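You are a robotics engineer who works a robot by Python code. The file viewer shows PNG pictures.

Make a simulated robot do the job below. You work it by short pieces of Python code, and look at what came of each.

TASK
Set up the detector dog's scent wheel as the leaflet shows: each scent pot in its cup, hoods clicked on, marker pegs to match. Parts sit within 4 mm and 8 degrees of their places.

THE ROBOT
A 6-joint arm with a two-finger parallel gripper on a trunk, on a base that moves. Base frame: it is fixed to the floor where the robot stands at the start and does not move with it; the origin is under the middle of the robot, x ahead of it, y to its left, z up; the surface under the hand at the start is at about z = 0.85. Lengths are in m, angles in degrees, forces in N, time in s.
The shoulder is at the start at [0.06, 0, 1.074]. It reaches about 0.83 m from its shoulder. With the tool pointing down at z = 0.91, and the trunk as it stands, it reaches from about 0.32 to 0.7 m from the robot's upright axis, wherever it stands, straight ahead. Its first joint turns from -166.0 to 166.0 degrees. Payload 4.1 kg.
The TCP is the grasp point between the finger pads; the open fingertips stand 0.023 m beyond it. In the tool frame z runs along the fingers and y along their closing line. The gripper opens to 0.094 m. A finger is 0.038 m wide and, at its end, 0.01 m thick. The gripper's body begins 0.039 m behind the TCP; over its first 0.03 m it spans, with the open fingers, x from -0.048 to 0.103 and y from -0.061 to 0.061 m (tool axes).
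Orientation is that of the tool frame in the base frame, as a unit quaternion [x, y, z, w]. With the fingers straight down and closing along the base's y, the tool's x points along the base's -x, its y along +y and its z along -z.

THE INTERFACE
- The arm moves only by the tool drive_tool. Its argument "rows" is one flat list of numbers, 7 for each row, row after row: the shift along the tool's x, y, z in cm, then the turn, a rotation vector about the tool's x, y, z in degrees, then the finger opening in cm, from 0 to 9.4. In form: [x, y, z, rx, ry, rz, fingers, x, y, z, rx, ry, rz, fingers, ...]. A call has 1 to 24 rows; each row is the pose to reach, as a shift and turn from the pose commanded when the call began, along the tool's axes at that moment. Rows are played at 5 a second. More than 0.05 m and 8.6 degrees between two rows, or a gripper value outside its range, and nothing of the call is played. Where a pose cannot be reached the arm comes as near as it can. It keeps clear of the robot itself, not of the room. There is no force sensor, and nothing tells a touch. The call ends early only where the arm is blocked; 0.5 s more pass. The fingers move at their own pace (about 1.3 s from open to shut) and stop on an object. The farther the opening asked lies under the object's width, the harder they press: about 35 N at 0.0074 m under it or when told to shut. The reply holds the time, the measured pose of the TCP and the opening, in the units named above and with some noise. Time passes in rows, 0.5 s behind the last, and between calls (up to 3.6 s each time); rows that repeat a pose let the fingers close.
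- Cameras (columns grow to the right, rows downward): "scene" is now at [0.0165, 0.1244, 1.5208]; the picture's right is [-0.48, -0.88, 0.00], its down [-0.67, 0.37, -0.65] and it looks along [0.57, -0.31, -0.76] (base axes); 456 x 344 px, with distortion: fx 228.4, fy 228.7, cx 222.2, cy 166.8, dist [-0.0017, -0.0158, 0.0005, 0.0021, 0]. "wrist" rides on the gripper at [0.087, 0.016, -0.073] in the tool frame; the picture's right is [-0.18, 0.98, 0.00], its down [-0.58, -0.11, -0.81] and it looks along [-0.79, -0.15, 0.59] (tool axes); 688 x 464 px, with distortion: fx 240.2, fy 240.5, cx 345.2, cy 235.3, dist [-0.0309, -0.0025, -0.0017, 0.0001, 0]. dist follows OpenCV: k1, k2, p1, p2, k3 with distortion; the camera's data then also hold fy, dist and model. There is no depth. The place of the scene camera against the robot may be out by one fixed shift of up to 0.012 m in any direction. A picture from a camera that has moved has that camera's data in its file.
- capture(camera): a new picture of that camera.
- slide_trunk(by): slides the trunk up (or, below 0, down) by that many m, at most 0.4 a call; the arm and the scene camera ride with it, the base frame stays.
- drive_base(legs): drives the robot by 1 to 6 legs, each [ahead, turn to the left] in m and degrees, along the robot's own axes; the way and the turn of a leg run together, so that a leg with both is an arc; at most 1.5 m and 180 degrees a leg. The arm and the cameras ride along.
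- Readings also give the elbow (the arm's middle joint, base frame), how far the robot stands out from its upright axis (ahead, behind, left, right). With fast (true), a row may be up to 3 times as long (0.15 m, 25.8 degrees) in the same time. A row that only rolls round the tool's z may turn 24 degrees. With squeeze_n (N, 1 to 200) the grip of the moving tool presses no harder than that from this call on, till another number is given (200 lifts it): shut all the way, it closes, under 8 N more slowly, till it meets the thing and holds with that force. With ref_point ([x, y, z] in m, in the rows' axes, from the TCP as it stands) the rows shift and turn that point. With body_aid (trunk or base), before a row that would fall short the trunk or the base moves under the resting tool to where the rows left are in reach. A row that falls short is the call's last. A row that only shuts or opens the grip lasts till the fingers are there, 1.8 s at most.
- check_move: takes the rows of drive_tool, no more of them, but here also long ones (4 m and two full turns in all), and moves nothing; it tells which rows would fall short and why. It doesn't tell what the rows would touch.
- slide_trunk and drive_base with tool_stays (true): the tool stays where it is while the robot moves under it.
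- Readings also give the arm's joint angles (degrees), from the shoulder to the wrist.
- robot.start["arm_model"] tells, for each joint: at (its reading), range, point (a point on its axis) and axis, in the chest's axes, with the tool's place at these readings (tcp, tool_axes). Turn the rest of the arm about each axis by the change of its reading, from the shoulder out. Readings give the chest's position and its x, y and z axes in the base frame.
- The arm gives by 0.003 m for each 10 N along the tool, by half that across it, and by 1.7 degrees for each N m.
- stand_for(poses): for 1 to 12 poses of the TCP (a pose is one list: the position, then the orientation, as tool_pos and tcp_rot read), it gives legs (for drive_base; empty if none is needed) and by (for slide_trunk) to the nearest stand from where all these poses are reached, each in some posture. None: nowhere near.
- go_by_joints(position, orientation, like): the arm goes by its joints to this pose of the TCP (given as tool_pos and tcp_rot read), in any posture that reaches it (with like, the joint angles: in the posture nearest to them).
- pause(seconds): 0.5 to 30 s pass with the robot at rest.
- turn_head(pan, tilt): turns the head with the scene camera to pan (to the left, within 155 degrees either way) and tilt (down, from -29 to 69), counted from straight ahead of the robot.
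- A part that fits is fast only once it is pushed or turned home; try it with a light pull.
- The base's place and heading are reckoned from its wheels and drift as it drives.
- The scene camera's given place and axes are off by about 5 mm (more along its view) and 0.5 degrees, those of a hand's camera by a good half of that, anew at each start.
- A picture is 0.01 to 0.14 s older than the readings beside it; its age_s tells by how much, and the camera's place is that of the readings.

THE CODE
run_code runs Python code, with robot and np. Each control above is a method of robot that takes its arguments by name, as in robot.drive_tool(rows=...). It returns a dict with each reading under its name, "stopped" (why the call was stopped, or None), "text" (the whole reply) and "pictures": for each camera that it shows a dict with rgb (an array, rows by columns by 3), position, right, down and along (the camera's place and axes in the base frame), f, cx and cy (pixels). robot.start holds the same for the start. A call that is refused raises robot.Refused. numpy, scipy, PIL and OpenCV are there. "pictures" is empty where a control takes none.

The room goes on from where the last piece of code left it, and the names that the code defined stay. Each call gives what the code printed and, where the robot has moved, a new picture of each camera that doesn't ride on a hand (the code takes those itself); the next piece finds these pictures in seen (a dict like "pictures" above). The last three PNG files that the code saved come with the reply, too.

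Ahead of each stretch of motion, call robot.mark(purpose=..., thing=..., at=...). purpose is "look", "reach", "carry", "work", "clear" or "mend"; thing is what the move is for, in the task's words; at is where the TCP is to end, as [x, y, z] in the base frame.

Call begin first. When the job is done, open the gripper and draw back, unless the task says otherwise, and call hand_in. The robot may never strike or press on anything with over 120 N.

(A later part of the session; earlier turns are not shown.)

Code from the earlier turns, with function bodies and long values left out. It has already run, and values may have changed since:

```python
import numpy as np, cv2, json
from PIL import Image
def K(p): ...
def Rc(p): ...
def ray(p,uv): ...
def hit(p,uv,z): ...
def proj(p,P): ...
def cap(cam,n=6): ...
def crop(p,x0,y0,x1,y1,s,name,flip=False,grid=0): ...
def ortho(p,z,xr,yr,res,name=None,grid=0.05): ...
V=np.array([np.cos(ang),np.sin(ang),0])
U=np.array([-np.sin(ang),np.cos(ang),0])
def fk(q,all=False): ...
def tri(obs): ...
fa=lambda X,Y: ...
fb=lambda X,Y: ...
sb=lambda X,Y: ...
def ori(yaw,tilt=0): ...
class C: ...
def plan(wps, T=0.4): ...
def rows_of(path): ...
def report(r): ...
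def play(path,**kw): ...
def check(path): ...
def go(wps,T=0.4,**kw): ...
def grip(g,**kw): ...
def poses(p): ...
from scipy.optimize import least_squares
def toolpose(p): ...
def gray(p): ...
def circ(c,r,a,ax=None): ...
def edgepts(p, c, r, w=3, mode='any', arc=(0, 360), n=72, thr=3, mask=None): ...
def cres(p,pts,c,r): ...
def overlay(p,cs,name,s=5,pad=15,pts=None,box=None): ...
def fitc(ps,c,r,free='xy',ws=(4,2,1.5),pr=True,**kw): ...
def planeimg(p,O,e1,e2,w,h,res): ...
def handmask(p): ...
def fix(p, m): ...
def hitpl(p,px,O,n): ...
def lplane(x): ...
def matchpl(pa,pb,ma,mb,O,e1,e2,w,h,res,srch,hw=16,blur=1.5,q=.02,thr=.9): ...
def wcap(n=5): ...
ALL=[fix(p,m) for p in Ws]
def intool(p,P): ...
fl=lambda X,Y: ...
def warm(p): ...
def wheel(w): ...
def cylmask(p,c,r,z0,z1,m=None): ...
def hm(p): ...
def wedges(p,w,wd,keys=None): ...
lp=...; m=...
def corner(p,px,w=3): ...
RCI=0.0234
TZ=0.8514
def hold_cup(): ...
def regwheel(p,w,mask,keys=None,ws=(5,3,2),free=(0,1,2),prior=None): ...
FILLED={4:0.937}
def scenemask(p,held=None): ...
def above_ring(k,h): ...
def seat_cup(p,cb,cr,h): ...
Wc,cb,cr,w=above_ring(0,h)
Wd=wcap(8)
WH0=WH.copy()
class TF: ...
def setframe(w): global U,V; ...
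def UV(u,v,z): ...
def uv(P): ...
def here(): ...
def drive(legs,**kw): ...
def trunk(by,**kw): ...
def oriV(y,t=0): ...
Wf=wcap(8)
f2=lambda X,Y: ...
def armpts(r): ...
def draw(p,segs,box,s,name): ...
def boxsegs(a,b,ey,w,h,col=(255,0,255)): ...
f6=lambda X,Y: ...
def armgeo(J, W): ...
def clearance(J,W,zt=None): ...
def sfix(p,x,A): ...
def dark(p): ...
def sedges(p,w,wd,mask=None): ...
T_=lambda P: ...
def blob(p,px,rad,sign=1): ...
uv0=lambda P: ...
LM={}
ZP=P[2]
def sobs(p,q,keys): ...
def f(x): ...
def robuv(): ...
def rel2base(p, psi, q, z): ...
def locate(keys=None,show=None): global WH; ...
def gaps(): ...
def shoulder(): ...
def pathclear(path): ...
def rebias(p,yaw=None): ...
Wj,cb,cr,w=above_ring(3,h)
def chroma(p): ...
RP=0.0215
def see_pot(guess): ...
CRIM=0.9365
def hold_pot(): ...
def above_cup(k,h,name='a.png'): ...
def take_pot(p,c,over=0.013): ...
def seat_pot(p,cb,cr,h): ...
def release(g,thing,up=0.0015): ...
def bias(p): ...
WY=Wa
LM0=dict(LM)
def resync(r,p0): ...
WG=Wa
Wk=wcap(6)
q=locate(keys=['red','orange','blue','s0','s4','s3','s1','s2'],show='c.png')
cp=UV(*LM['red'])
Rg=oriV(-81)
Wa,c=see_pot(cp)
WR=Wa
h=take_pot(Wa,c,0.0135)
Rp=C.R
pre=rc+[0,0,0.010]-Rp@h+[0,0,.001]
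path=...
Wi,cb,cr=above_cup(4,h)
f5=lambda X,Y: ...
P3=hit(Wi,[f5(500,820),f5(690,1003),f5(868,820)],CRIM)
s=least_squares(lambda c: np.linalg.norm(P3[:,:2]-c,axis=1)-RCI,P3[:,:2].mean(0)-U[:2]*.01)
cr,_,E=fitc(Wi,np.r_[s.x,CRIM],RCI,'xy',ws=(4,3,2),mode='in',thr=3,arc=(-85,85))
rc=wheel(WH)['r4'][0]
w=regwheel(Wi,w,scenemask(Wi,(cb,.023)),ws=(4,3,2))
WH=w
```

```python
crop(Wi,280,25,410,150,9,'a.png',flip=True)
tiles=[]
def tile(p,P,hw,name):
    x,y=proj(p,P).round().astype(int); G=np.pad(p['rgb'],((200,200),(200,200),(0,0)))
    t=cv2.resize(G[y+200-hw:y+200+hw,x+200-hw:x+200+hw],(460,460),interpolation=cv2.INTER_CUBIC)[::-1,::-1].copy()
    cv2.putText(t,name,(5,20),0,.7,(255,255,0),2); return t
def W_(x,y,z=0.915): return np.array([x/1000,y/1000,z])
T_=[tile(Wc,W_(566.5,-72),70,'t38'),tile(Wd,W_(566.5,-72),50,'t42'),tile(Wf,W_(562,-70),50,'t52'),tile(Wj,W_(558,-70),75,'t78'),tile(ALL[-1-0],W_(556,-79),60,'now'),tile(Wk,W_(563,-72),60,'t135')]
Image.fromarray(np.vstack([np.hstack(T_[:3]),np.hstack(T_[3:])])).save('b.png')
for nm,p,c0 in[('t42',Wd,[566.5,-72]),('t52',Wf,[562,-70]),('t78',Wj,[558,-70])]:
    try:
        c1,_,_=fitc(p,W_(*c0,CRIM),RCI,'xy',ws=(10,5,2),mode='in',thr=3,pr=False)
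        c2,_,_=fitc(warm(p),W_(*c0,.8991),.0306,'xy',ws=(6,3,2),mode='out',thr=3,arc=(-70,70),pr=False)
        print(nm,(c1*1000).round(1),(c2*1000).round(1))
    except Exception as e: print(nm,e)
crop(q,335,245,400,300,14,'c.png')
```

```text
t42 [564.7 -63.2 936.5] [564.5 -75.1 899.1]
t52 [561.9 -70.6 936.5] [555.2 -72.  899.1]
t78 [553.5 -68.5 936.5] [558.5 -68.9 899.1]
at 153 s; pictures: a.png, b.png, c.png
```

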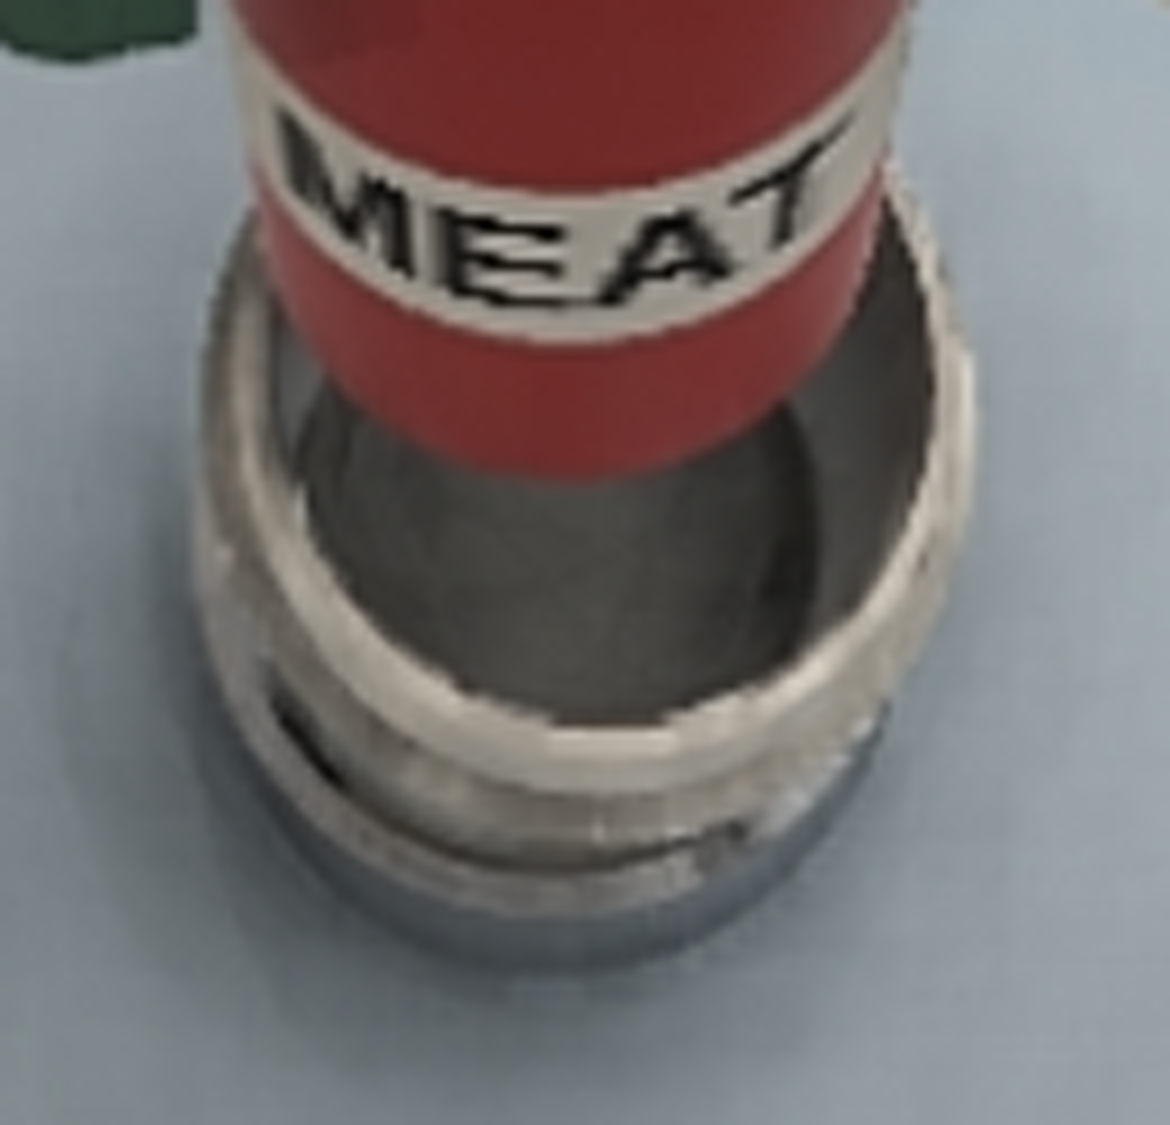

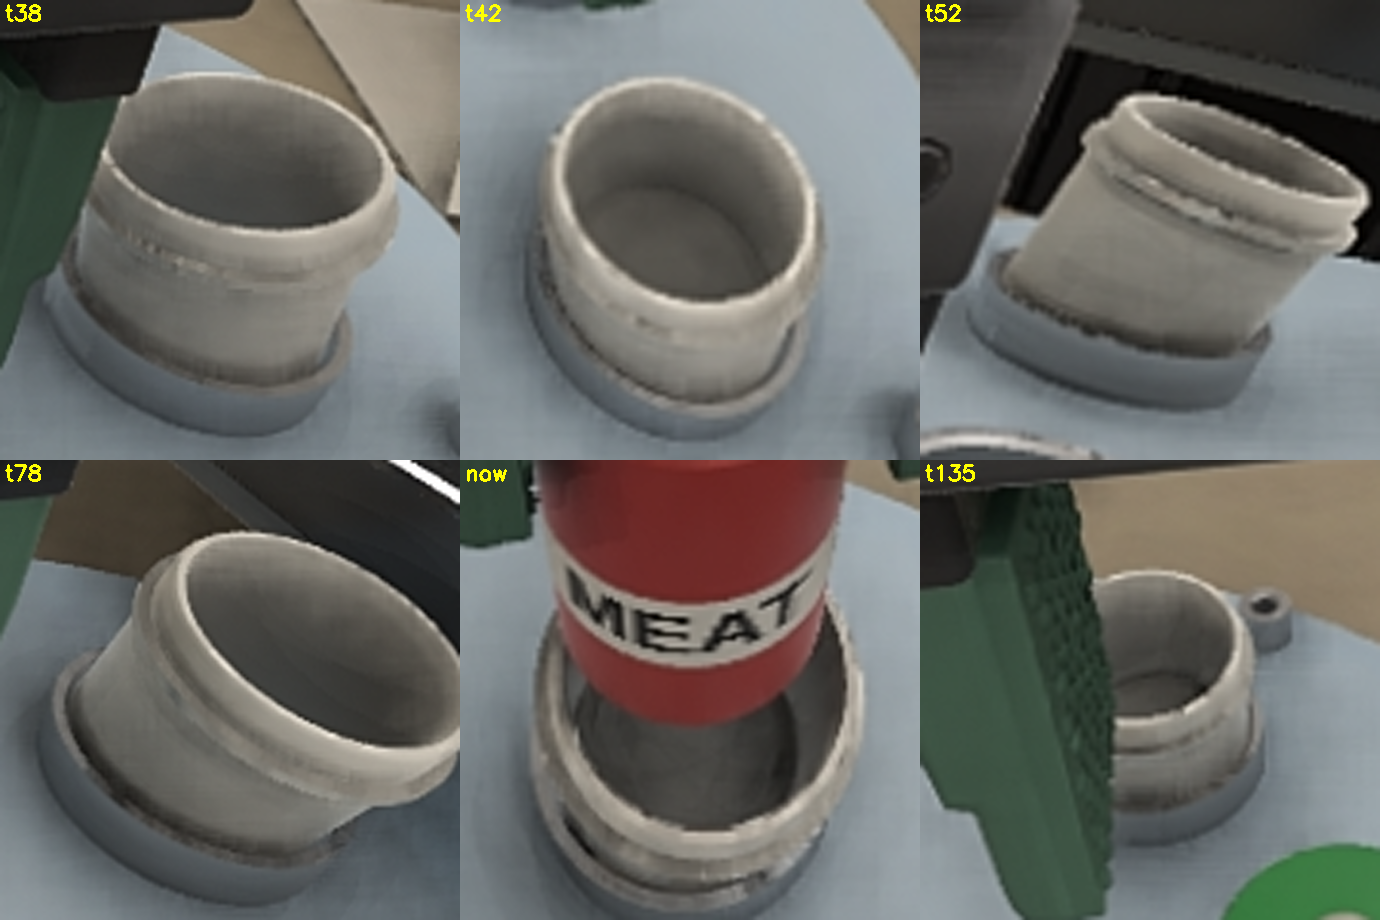

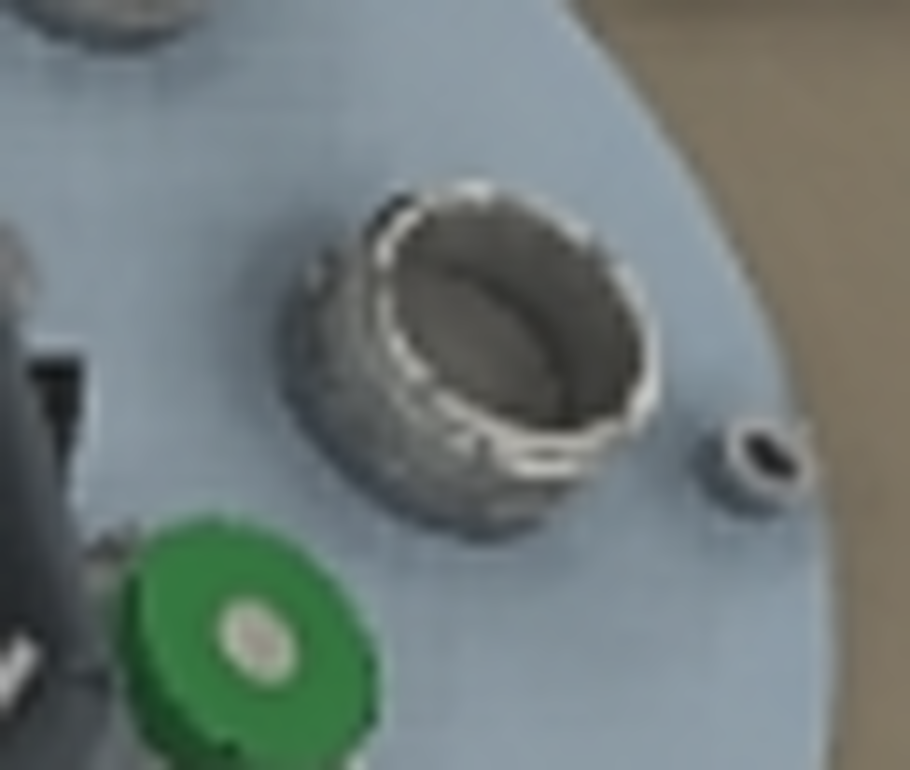

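```python
rc=wheel(WH)['r4'][0]; ln=(cr-rc)*[1,1,0]; ln/=np.linalg.norm(ln); print(ln)
robot.mark(purpose='mend',thing='leaning cup, pressed upright in its ring',at=(C.P-ln*.008-[0,0,.0065]).tolist())
go([(C.P-ln*0.008-[0,0,0.0065],None,None,0.015)],T=0.3)
Wi=wcap(6)
cb,_,E=fitc(chroma(Wi),Wi['Pt']+Wi['Rt']@h,RP,'xy',ws=(4,2),mode='out',thr=2,arc=(-60,60)); print((intool(Wi,cb)-h)*1000)
overlay(Wi,[(cb,RP),(np.r_[rc[:2],CRIM],RCI),(rc,.0306)],'a.png',box=(230,10,480,230))
```

```text
[-0.03970373  0.9992115   0.        ]
t 154.1 stop None cmd [ 0.5563 -0.0885  1.0128] err mm [-2.4  1.3 -0.3] rot [ 0.    0.   -0.19] open 0.0432 q [57.5, 20.8, 0.0, 122.4, -0.2, 36.8, 27.8] chest [0.3998, 0.2927, 1.1586]
tool-cmd mm [-1.4 -0.1 -2.1] rot [-0.04  0.03 -0.45]
fit [554.  -88.7 938.9  21.5] n [24] mad px 0.16
[ 0.03571258  0.0299645  -0.00003598]
at 154 s; pictures: scene, a.png
```

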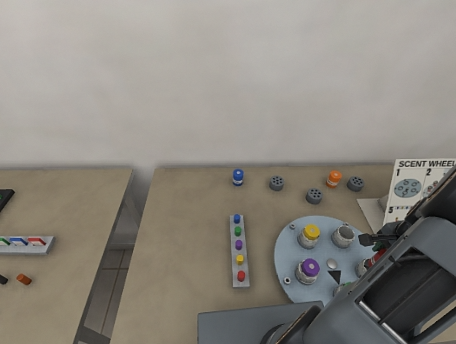

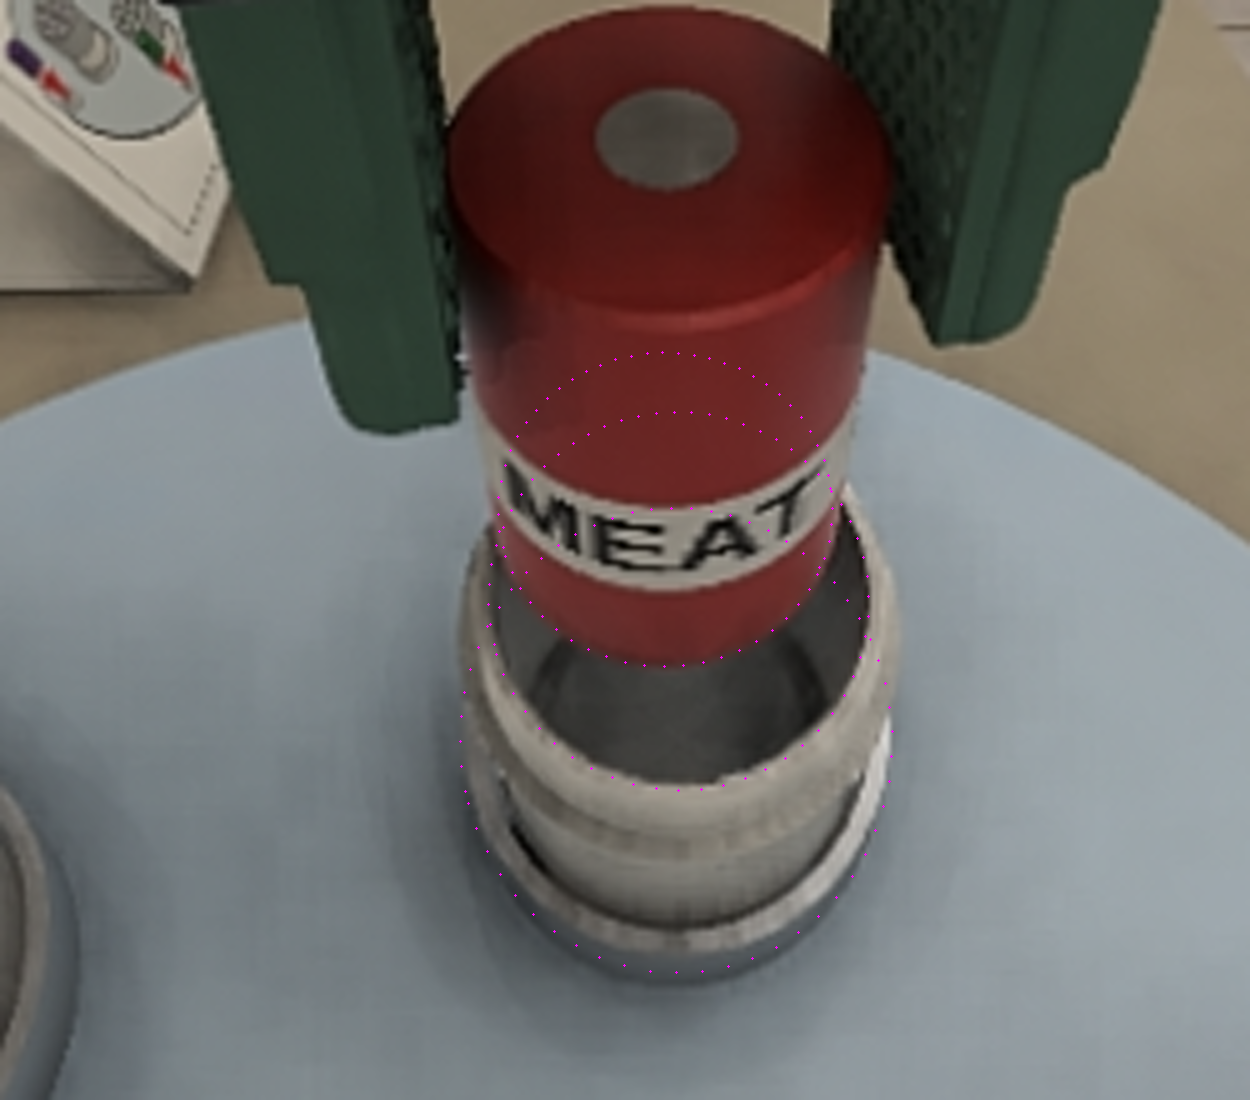

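```python
cr,_,E=fitc(Wi,np.r_[rc[:2],CRIM],RCI,'xy',ws=(5,3,2),mode='in',thr=3,arc=(-85,85))
c2,_,E=fitc(warm(Wi),rc,.0306,'xy',ws=(3,2),mode='out',thr=3,arc=(-60,60)); print('rim-ring',((cr-c2)*1000).round(1))
d=(cr-cb)*[1,1,0]
robot.mark(purpose='carry',thing='red scent pot',at=(C.P+d-[0,0,.047]).tolist())
go([(C.P+d+[0,0,0.005],None,None,0.03)],T=0.3)
Wi,cb,cr=above_cup(4,h)
c3,_,E=fitc(Wi,np.r_[wheel(WH)['r3'][0][:2],CRIM],RCI,'xy',ws=(8,4,2),mode='in',thr=3); print('r3 rim-model',((c3-wheel(WH)['r3'][0])*1000).round(1))
```

```text
fit [556.  -79.3 936.5  23.4] n [32] mad px 0.18
fit [555.7 -80.5 899.1  30.6] n [24] mad px 0.11
rim-ring [ 0.3  1.1 37.4]
t 155.0 stop None cmd [ 0.5584 -0.0792  1.0178] err mm [-0.7  1.5 -1.2] rot [-0.07  0.09 -0.19] open 0.0432 q [56.7, 18.8, 0.0, 124.2, -0.2, 37.0, 28.6] chest [0.3997, 0.2929, 1.1586]
tool-cmd mm [-0.9  0.3  0.6] rot [ 0.05  0.02 -0.31]
fit [556.5 -78.8 946.6  21.5] n [24] mad px 0.11
fit [557.  -78.7 936.5  23.4] n [29] mad px 0.2
moved in hand [0.1 0.  0. ] pot-cup [-0.5 -0.1 10.1] cup-model [0.7 0.1 0. ]
fit [671.4 -88.2 936.5  23.4] n [72] mad px 0.33
r3 rim-model [-0.6 -2.2 37.4]
at 155 s; pictures: scene, a.png
```

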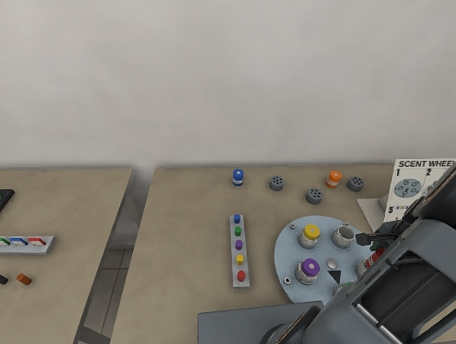

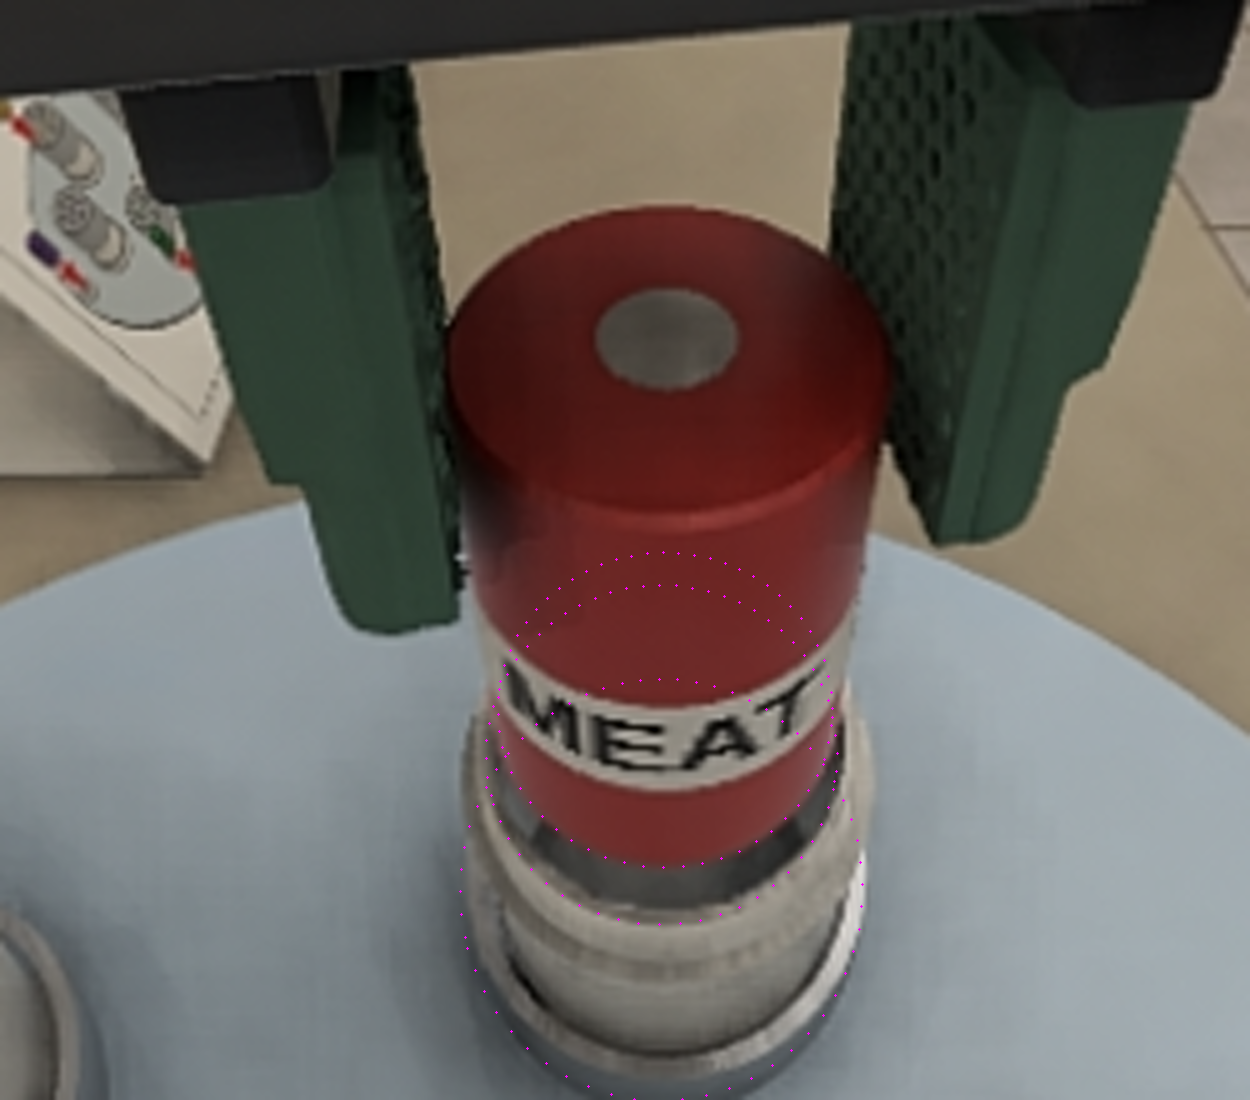

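```python
cb[2]-=0.0012; cr=cr+[0,-0.0005,0]
z,ds=seat_pot(Wi,cb,cr,h)
assert z<0.8945
FILLED[4]=0.954
release(6.2,'red scent pot')
cp=UV(0.490,0.963,ZP); Rg=oriV(-81); pre=cp+[0,0,0.046]
path=plan([(C.P+[0,0,0.045],None,None,0.15),(pre+[0,0,.035]-U*.05-V*.06,Rg,None,0.23),(pre,Rg,None,0.15)])
print(check(path+[(cp+[0,0,.008],Rg,6.2)]))
robot.mark(purpose='reach',thing='blue scent pot',at=(cp+[0,0,.01]).tolist())
play(path)
Wa,c=see_pot(cp)
```

```text
t 156.9 stop None cmd [ 0.5589 -0.0796  0.9632] err mm [-2.3  1.5 -0.7] rot [-0.07  0.09 -0.19] open 0.0432 q [56.8, 27.2, 0.0, 124.4, -0.2, 28.4, 28.6] chest [0.3997, 0.2928, 1.1586]
tool-cmd mm [-1.4  0.4 -1.7] rot [ 0.   -0.01 -0.37]
foot z 0.8897 top shift in hand [-1.  -1.3  0. ]
t 157.8 stop None cmd [ 0.5589 -0.0796  0.9647] err mm [-1.4  0.8 -0.5] rot [ 0.    0.   -0.19] open 0.062 q [56.8, 27.0, 0.0, 124.4, -0.2, 28.6, 28.5] chest [0.3997, 0.2928, 1.1586]
every row is in reach
t 161.6 stop None cmd [1.0658 0.1051 0.959 ] err mm [ 0.9 -0.4 -2.5] rot [-0.07  0.09 -0.04] open 0.062 q [-1.6, 70.6, 0.0, 41.5, -0.1, 68.0, 86.9] chest [0.4, 0.293, 1.1586]
tool-cmd mm [-1.5 -0.9 -2. ] rot [-0.    0.07 -0.26]
fit [1061.6  110.7  913.    21.5] n [34] mad px 0.09
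dot-edge [-0.4 -0.4  0. ] uv [0.4931 0.9568 0.913 ]
at 162 s; pictures: scene, b.png, a.png
```

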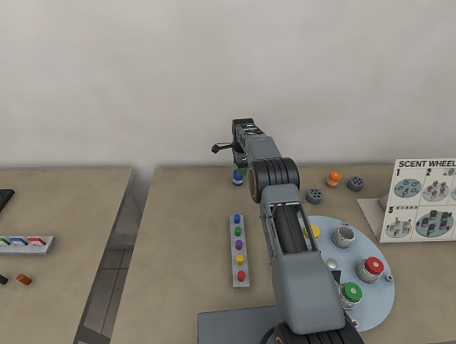

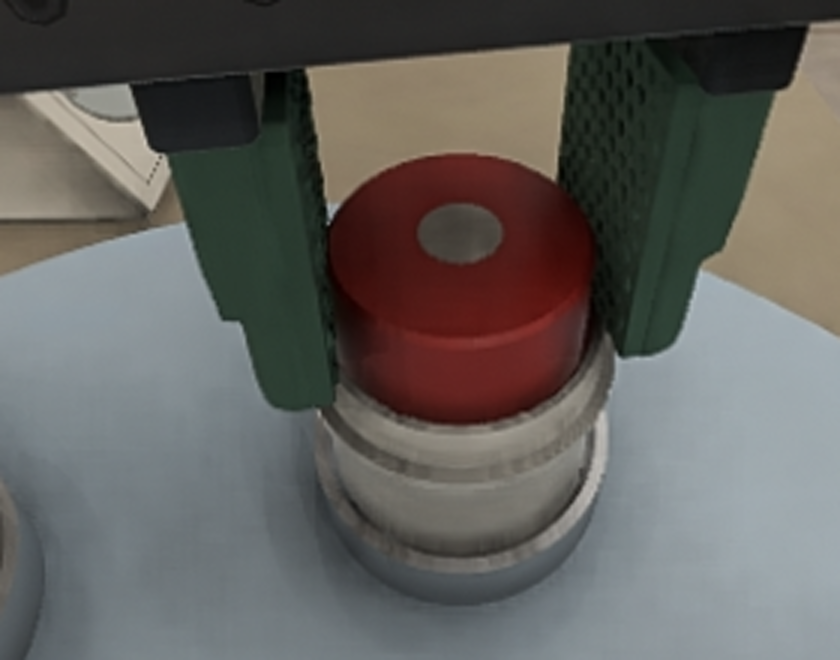

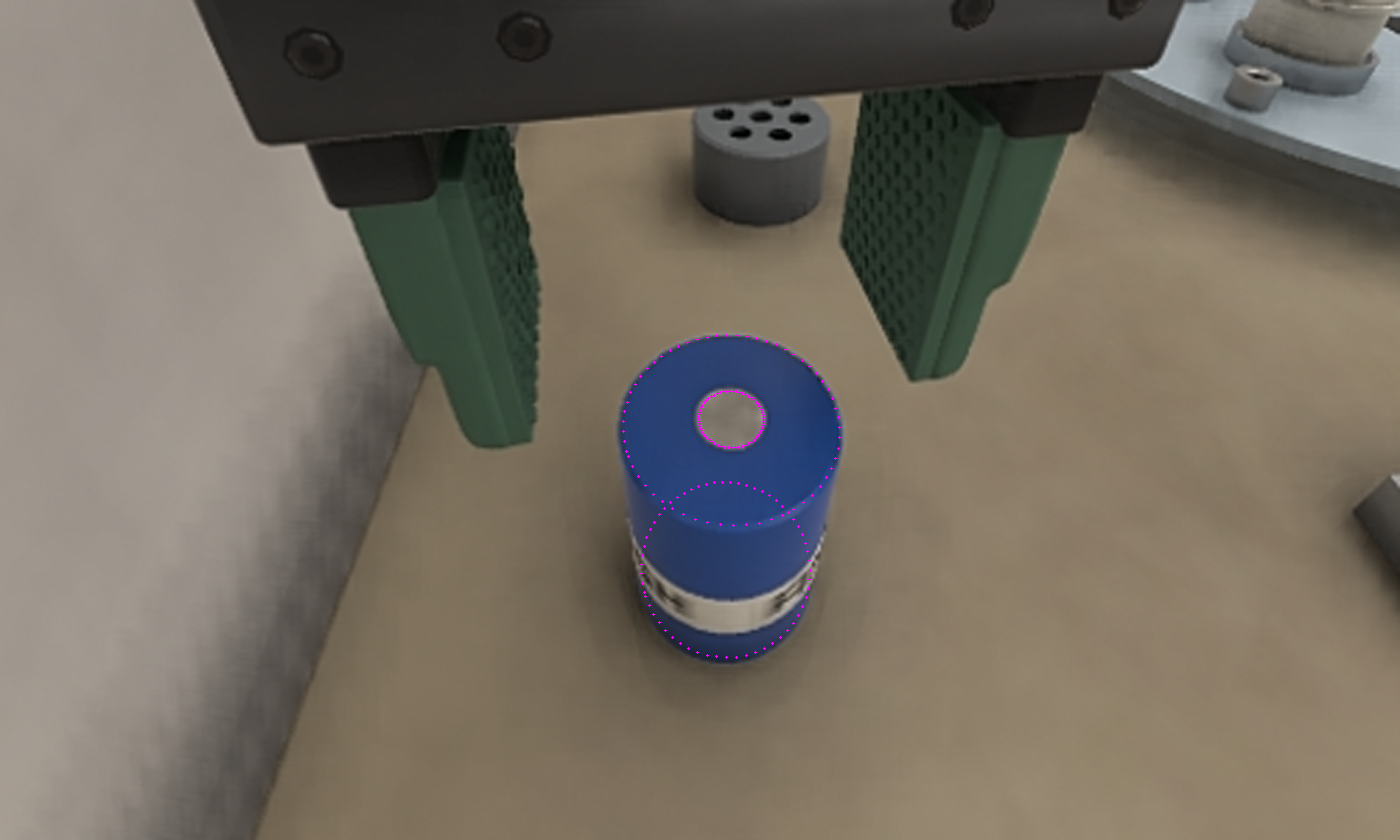

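```python
for nm,p in[('yellow',WY),('green',WG),('red',WR),('blue',Wa)]:
    g=hit(p,blob(p,proj(p,np.r_[p['Pt'][:2],ZP]),14),ZP) if nm!='blue' else c
    print(nm,end=' '); fitc(chroma(p),g,RP,'xyz',ws=(6,3,2),mode='out',thr=3,arc=(80,280),mask=hm(p))
```

```text
yellow fit [600.9 312.2 913.2  21.5] n [40] mad px 0.09
green fit [ 303.2 -520.6  913.9   21.5] n [40] mad px 0.1
red fit [907.3 289.5 914.7  21.5] n [40] mad px 0.09
blue fit [1062.2  112.   914.7   21.5] n [40] mad px 0.09
at 162 s; pictures: none, as the robot has not moved
```

```python
WB=Wa
h=take_pot(Wa,c,0.012)
Rp=C.R; rc=np.r_[wheel(WH)['r3'][0][:2],CRIM]; pre=rc+[0,0,0.010]-Rp@h+[0,0,.001]
path=plan([(C.P+[0,0,.06]-V*.004,None,None,0.15),(UV(0.33,0.84,1.04),None,None,0.23),(pre+[0,0,0.022]+U*.02+V*.025,Rp,None,0.23),(pre+[0,0,0.014],Rp,None,0.12),(pre,Rp,None,0.06)])
print(len(path),check(path))
robot.mark(purpose='carry',thing='blue scent pot',at=(pre-[0,0,.055]).tolist())
play(path)
Wi,cb,cr=above_cup(3,h)
```

```text
t 163.6 stop None cmd [1.0621 0.1112 0.9262] err mm [-1.   0.9 -0. ] rot [-0.07  0.09 -0.04] open 0.062 q [-2.1, 72.1, 0.0, 44.2, -0.1, 63.8, 87.3] chest [0.3998, 0.2929, 1.1586]
t 165.3 stop None cmd [1.0621 0.1112 0.9262] err mm [-0.9 -1.  -0. ] rot [-0.07  0.09 -0.04] open 0.0431 q [-2.1, 72.1, 0.0, 44.2, -0.1, 63.9, 87.3] chest [0.3997, 0.2929, 1.1586]
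tool-cmd mm [-1.8  0.1 -1. ] rot [-0.06  0.05 -0.13]
fit [1059.6  112.8  851.4   21.5] n [24] mad px 0.11
held [ 1.4 -1.  73.8] top [ 0.9 -0.9 12.2]
16 every row is in reach
t 169.5 stop None cmd [ 0.6726 -0.0875  1.0213] err mm [ 0.3  0.7 -0.4] rot [-0.07  0.09 -0.04] open 0.0431 q [42.0, 25.5, 0.0, 112.3, -0.2, 42.2, 43.3] chest [0.3997, 0.2928, 1.1586]
tool-cmd mm [-1.9  0.7 -1.3] rot [ 0.13  0.07 -0.2 ]
fit [670.2 -84.8 946.3  21.5] n [24] mad px 0.1
fit [670.7 -85.9 936.5  23.4] n [27] mad px 0.23
moved in hand [0.3 0.3 0. ] pot-cup [-0.4  1.1  9.8] cup-model [-1.3  0.1  0. ]
at 169 s; pictures: scene, a.png
```

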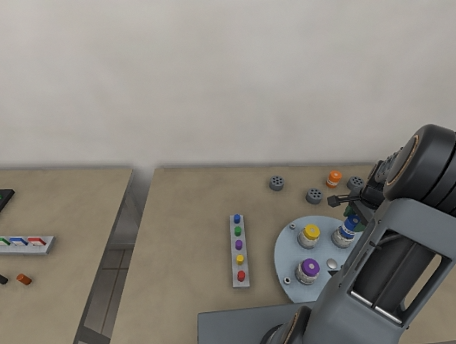

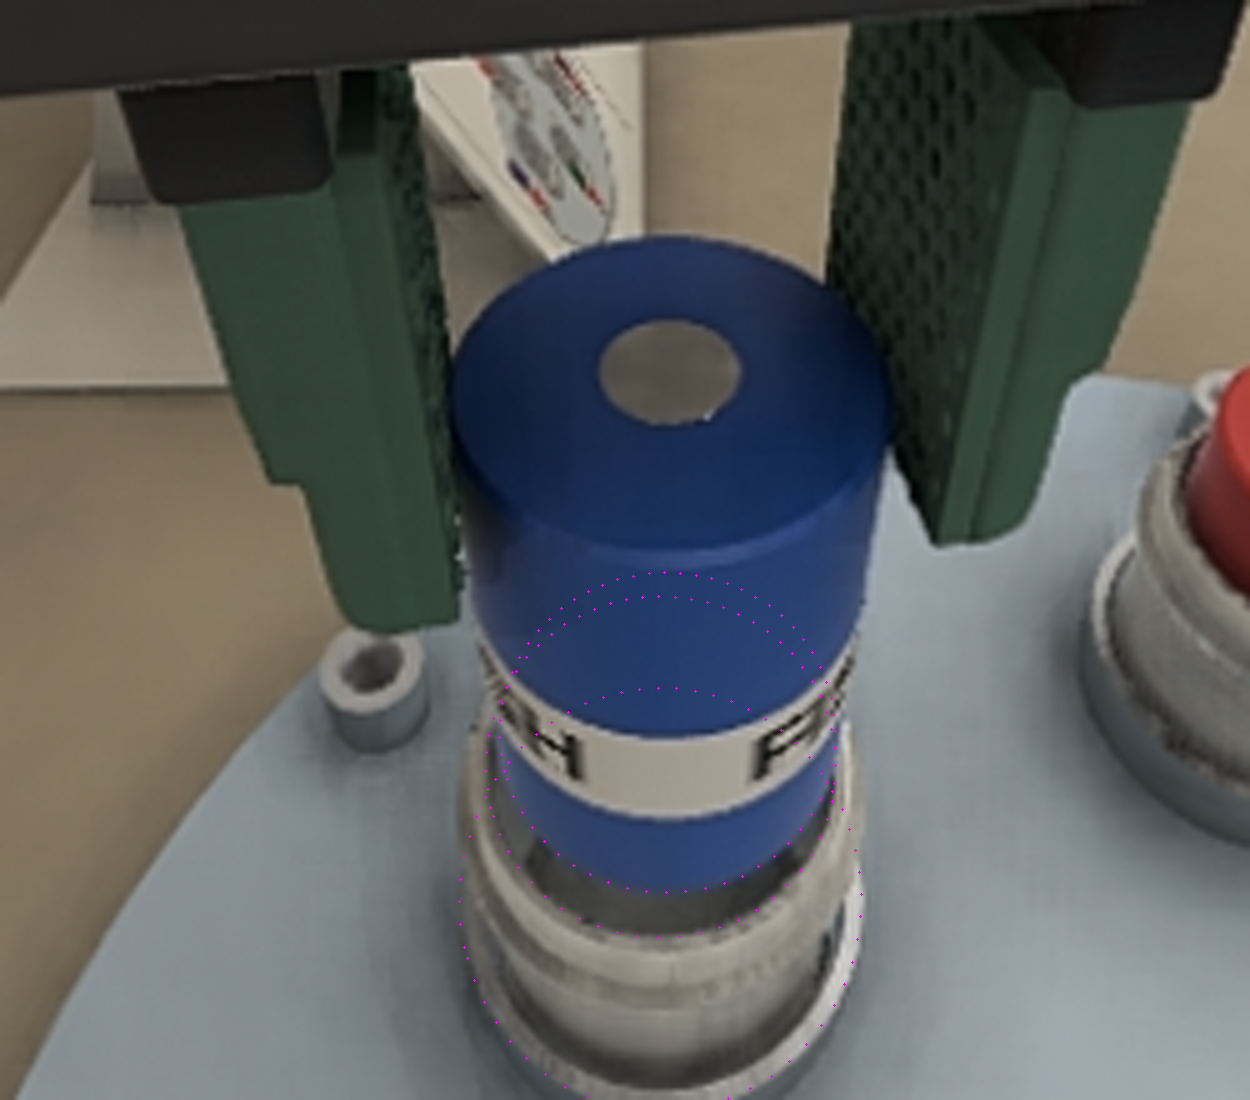

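```python
z,ds=seat_pot(Wi,cb,cr,h)
assert z<0.8945
FILLED[3]=0.954
release(6.2,'blue scent pot')
for k in('red','blue'): LM0[k]=LM.pop(k)
HT=0.884
ch_=UV(*LM['hood2']); Rg=oriV(-81); pre=ch_+[0,0,0.046]
path=plan([(C.P+[0,0,0.04],None,None,0.15),(pre+[0,0,.045]-V*.04,Rg,7.8,0.22),(pre,Rg,None,0.15)])
robot.mark(purpose='reach',thing='hood',at=ch_.tolist())
play(path)
Wa=wcap(8)
c=hit(Wa,blob(Wa,proj(Wa,ch_),8,-1),HT); print(uv(c))
overlay(Wa,[(c,.0042),(c,.027),(c-[0,0,.002],.029),([c[0],c[1],TZ],.029)],'a.png',s=8,pad=30)
```

```text
t 171.4 stop None cmd [ 0.6731 -0.0887  0.9659] err mm [-0.3  0.4  0.3] rot [-0.07  0.09 -0.04] open 0.0431 q [42.0, 33.1, 0.0, 112.3, -0.2, 34.6, 43.3] chest [0.3996, 0.293, 1.1587]
tool-cmd mm [-2.1  0.5 -0.4] rot [-0.01  0.12 -0.11]
foot z 0.8917 top shift in hand [-0.2 -0.4  0. ]
t 172.5 stop None cmd [ 0.6731 -0.0887  0.9674] err mm [-1.   1.3 -0.2] rot [-0.07  0.09 -0.04] open 0.0624 q [42.0, 32.9, 0.0, 112.4, -0.2, 34.7, 43.3] chest [0.3997, 0.2929, 1.1586]
t 175.4 stop None cmd [ 0.8647 -0.1353  0.93  ] err mm [-1.7  2.3 -1.2] rot [ 0.02  0.16 -0.2 ] open 0.0776 q [27.9, 60.1, 0.0, 67.6, -0.2, 52.5, 57.6] chest [0.3997, 0.2928, 1.1586]
tool-cmd mm [-1.4  0.1 -3.6] rot [ 0.07  0.13 -0.31]
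[0.1919 0.8645 0.884 ]
at 175 s; pictures: scene, b.png, a.png
```

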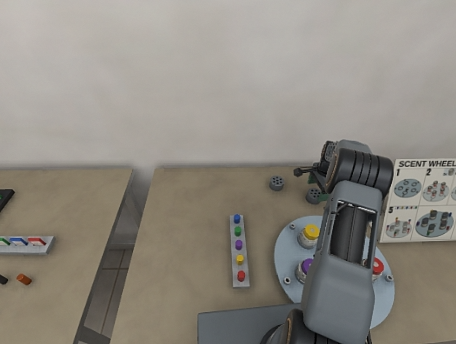

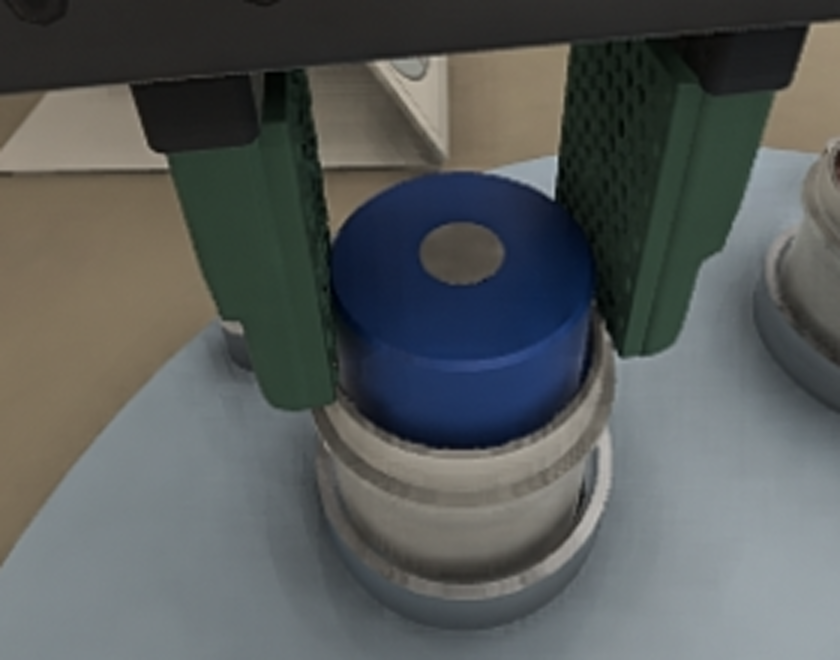

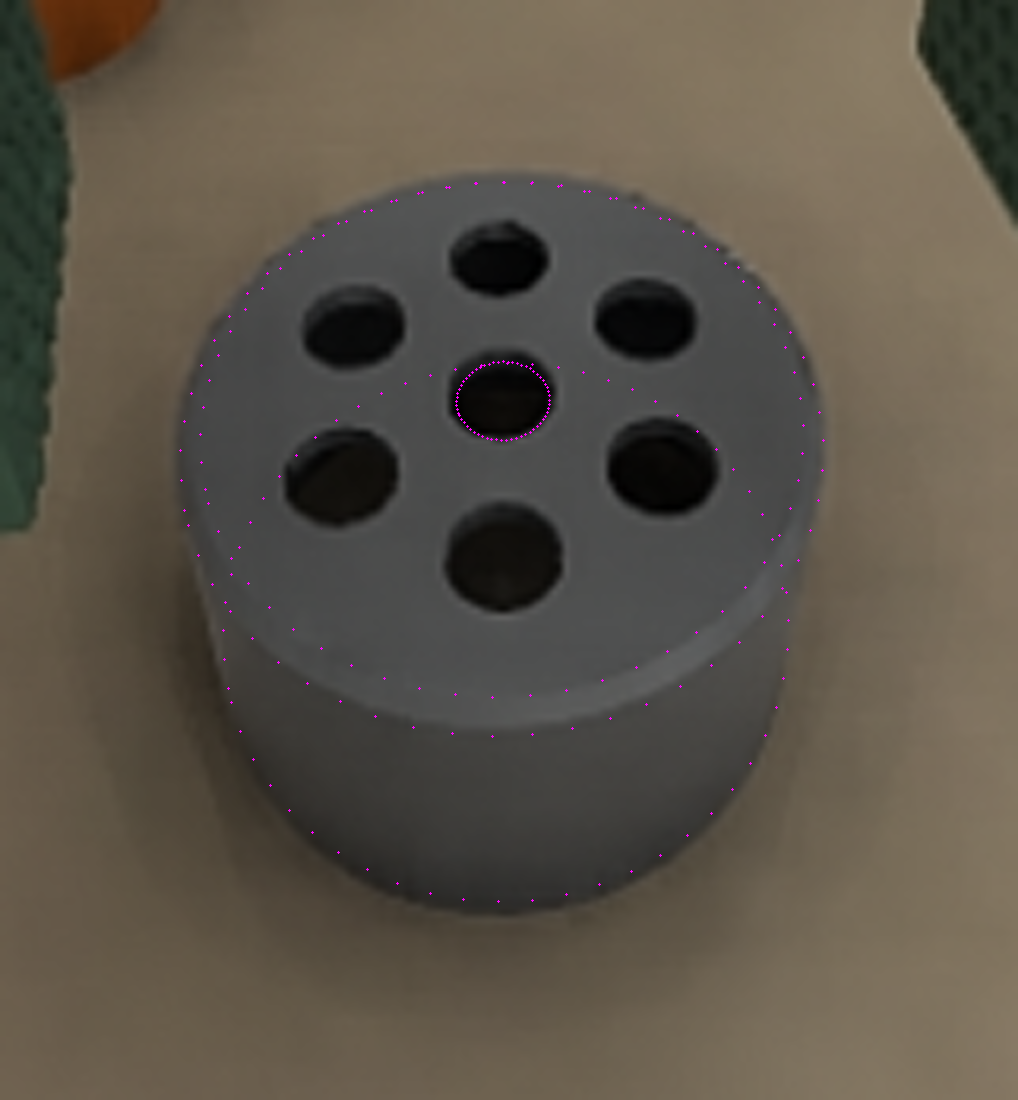

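```python
O,e1,e2,n=lplane(lp)
U_,V_=U,V; sv=(TF.R.copy(),TF.t.copy()); setframe(WH0); O,e1,e2,n=lplane(lp); setframe(WH)
im=planeimg(fix(ALL[1],m),O+e1*.29+e2*.195,e1,e2,1100,1100,0.00012)[0]; Image.fromarray(im).save('a.png')
im=planeimg(fix(ALL[2],m),O+e1*.02+e2*.18,e1,e2,1100,1100,0.00012)[0]; Image.fromarray(im).save('b.png')
def neg(p):
    q=dict(p); G=p['rgb'].astype(float); q['g']=np.repeat((-(G[...,0]-G[...,2])*3-G.mean(2)*.3)[...,None],3,2); return q
cb_,rb_,E=fitc(neg(Wa),[c[0],c[1],TZ],.029,'xyr',ws=(4,2),mode='out',thr=1.5,arc=(-85,85))
ct_,_,E=fitc(neg(Wa),[cb_[0],cb_[1],.884],rb_,'z',ws=(4,2),mode='out',thr=1.5,arc=(110,250))
ct2,rt2,E=fitc(neg(Wa),[cb_[0],cb_[1],.884],rb_,'xyz',ws=(4,2),mode='out',thr=1.5,arc=(85,275))
hc,hr,E=fitc(Wa,[cb_[0],cb_[1],.886],.0047,'zr',ws=(3,2),mode='in',thr=3,n=36)
overlay(Wa,[(cb_,rb_),(ct_,rb_),(hc,hr)],'c.png',s=8,pad=30)
```

```text
fit [ 866.4 -135.7  851.4   28.8] n [34] mad px 0.09
fit [ 866.4 -135.7  885.    28.8] n [28] mad px 0.08
fit [ 866.2 -135.9  884.7   28.8] n [38] mad px 0.05
fit [ 866.4 -135.7  886.8    4.7] n [36] mad px 0.09
at 175 s; pictures: a.png, b.png, c.png
```

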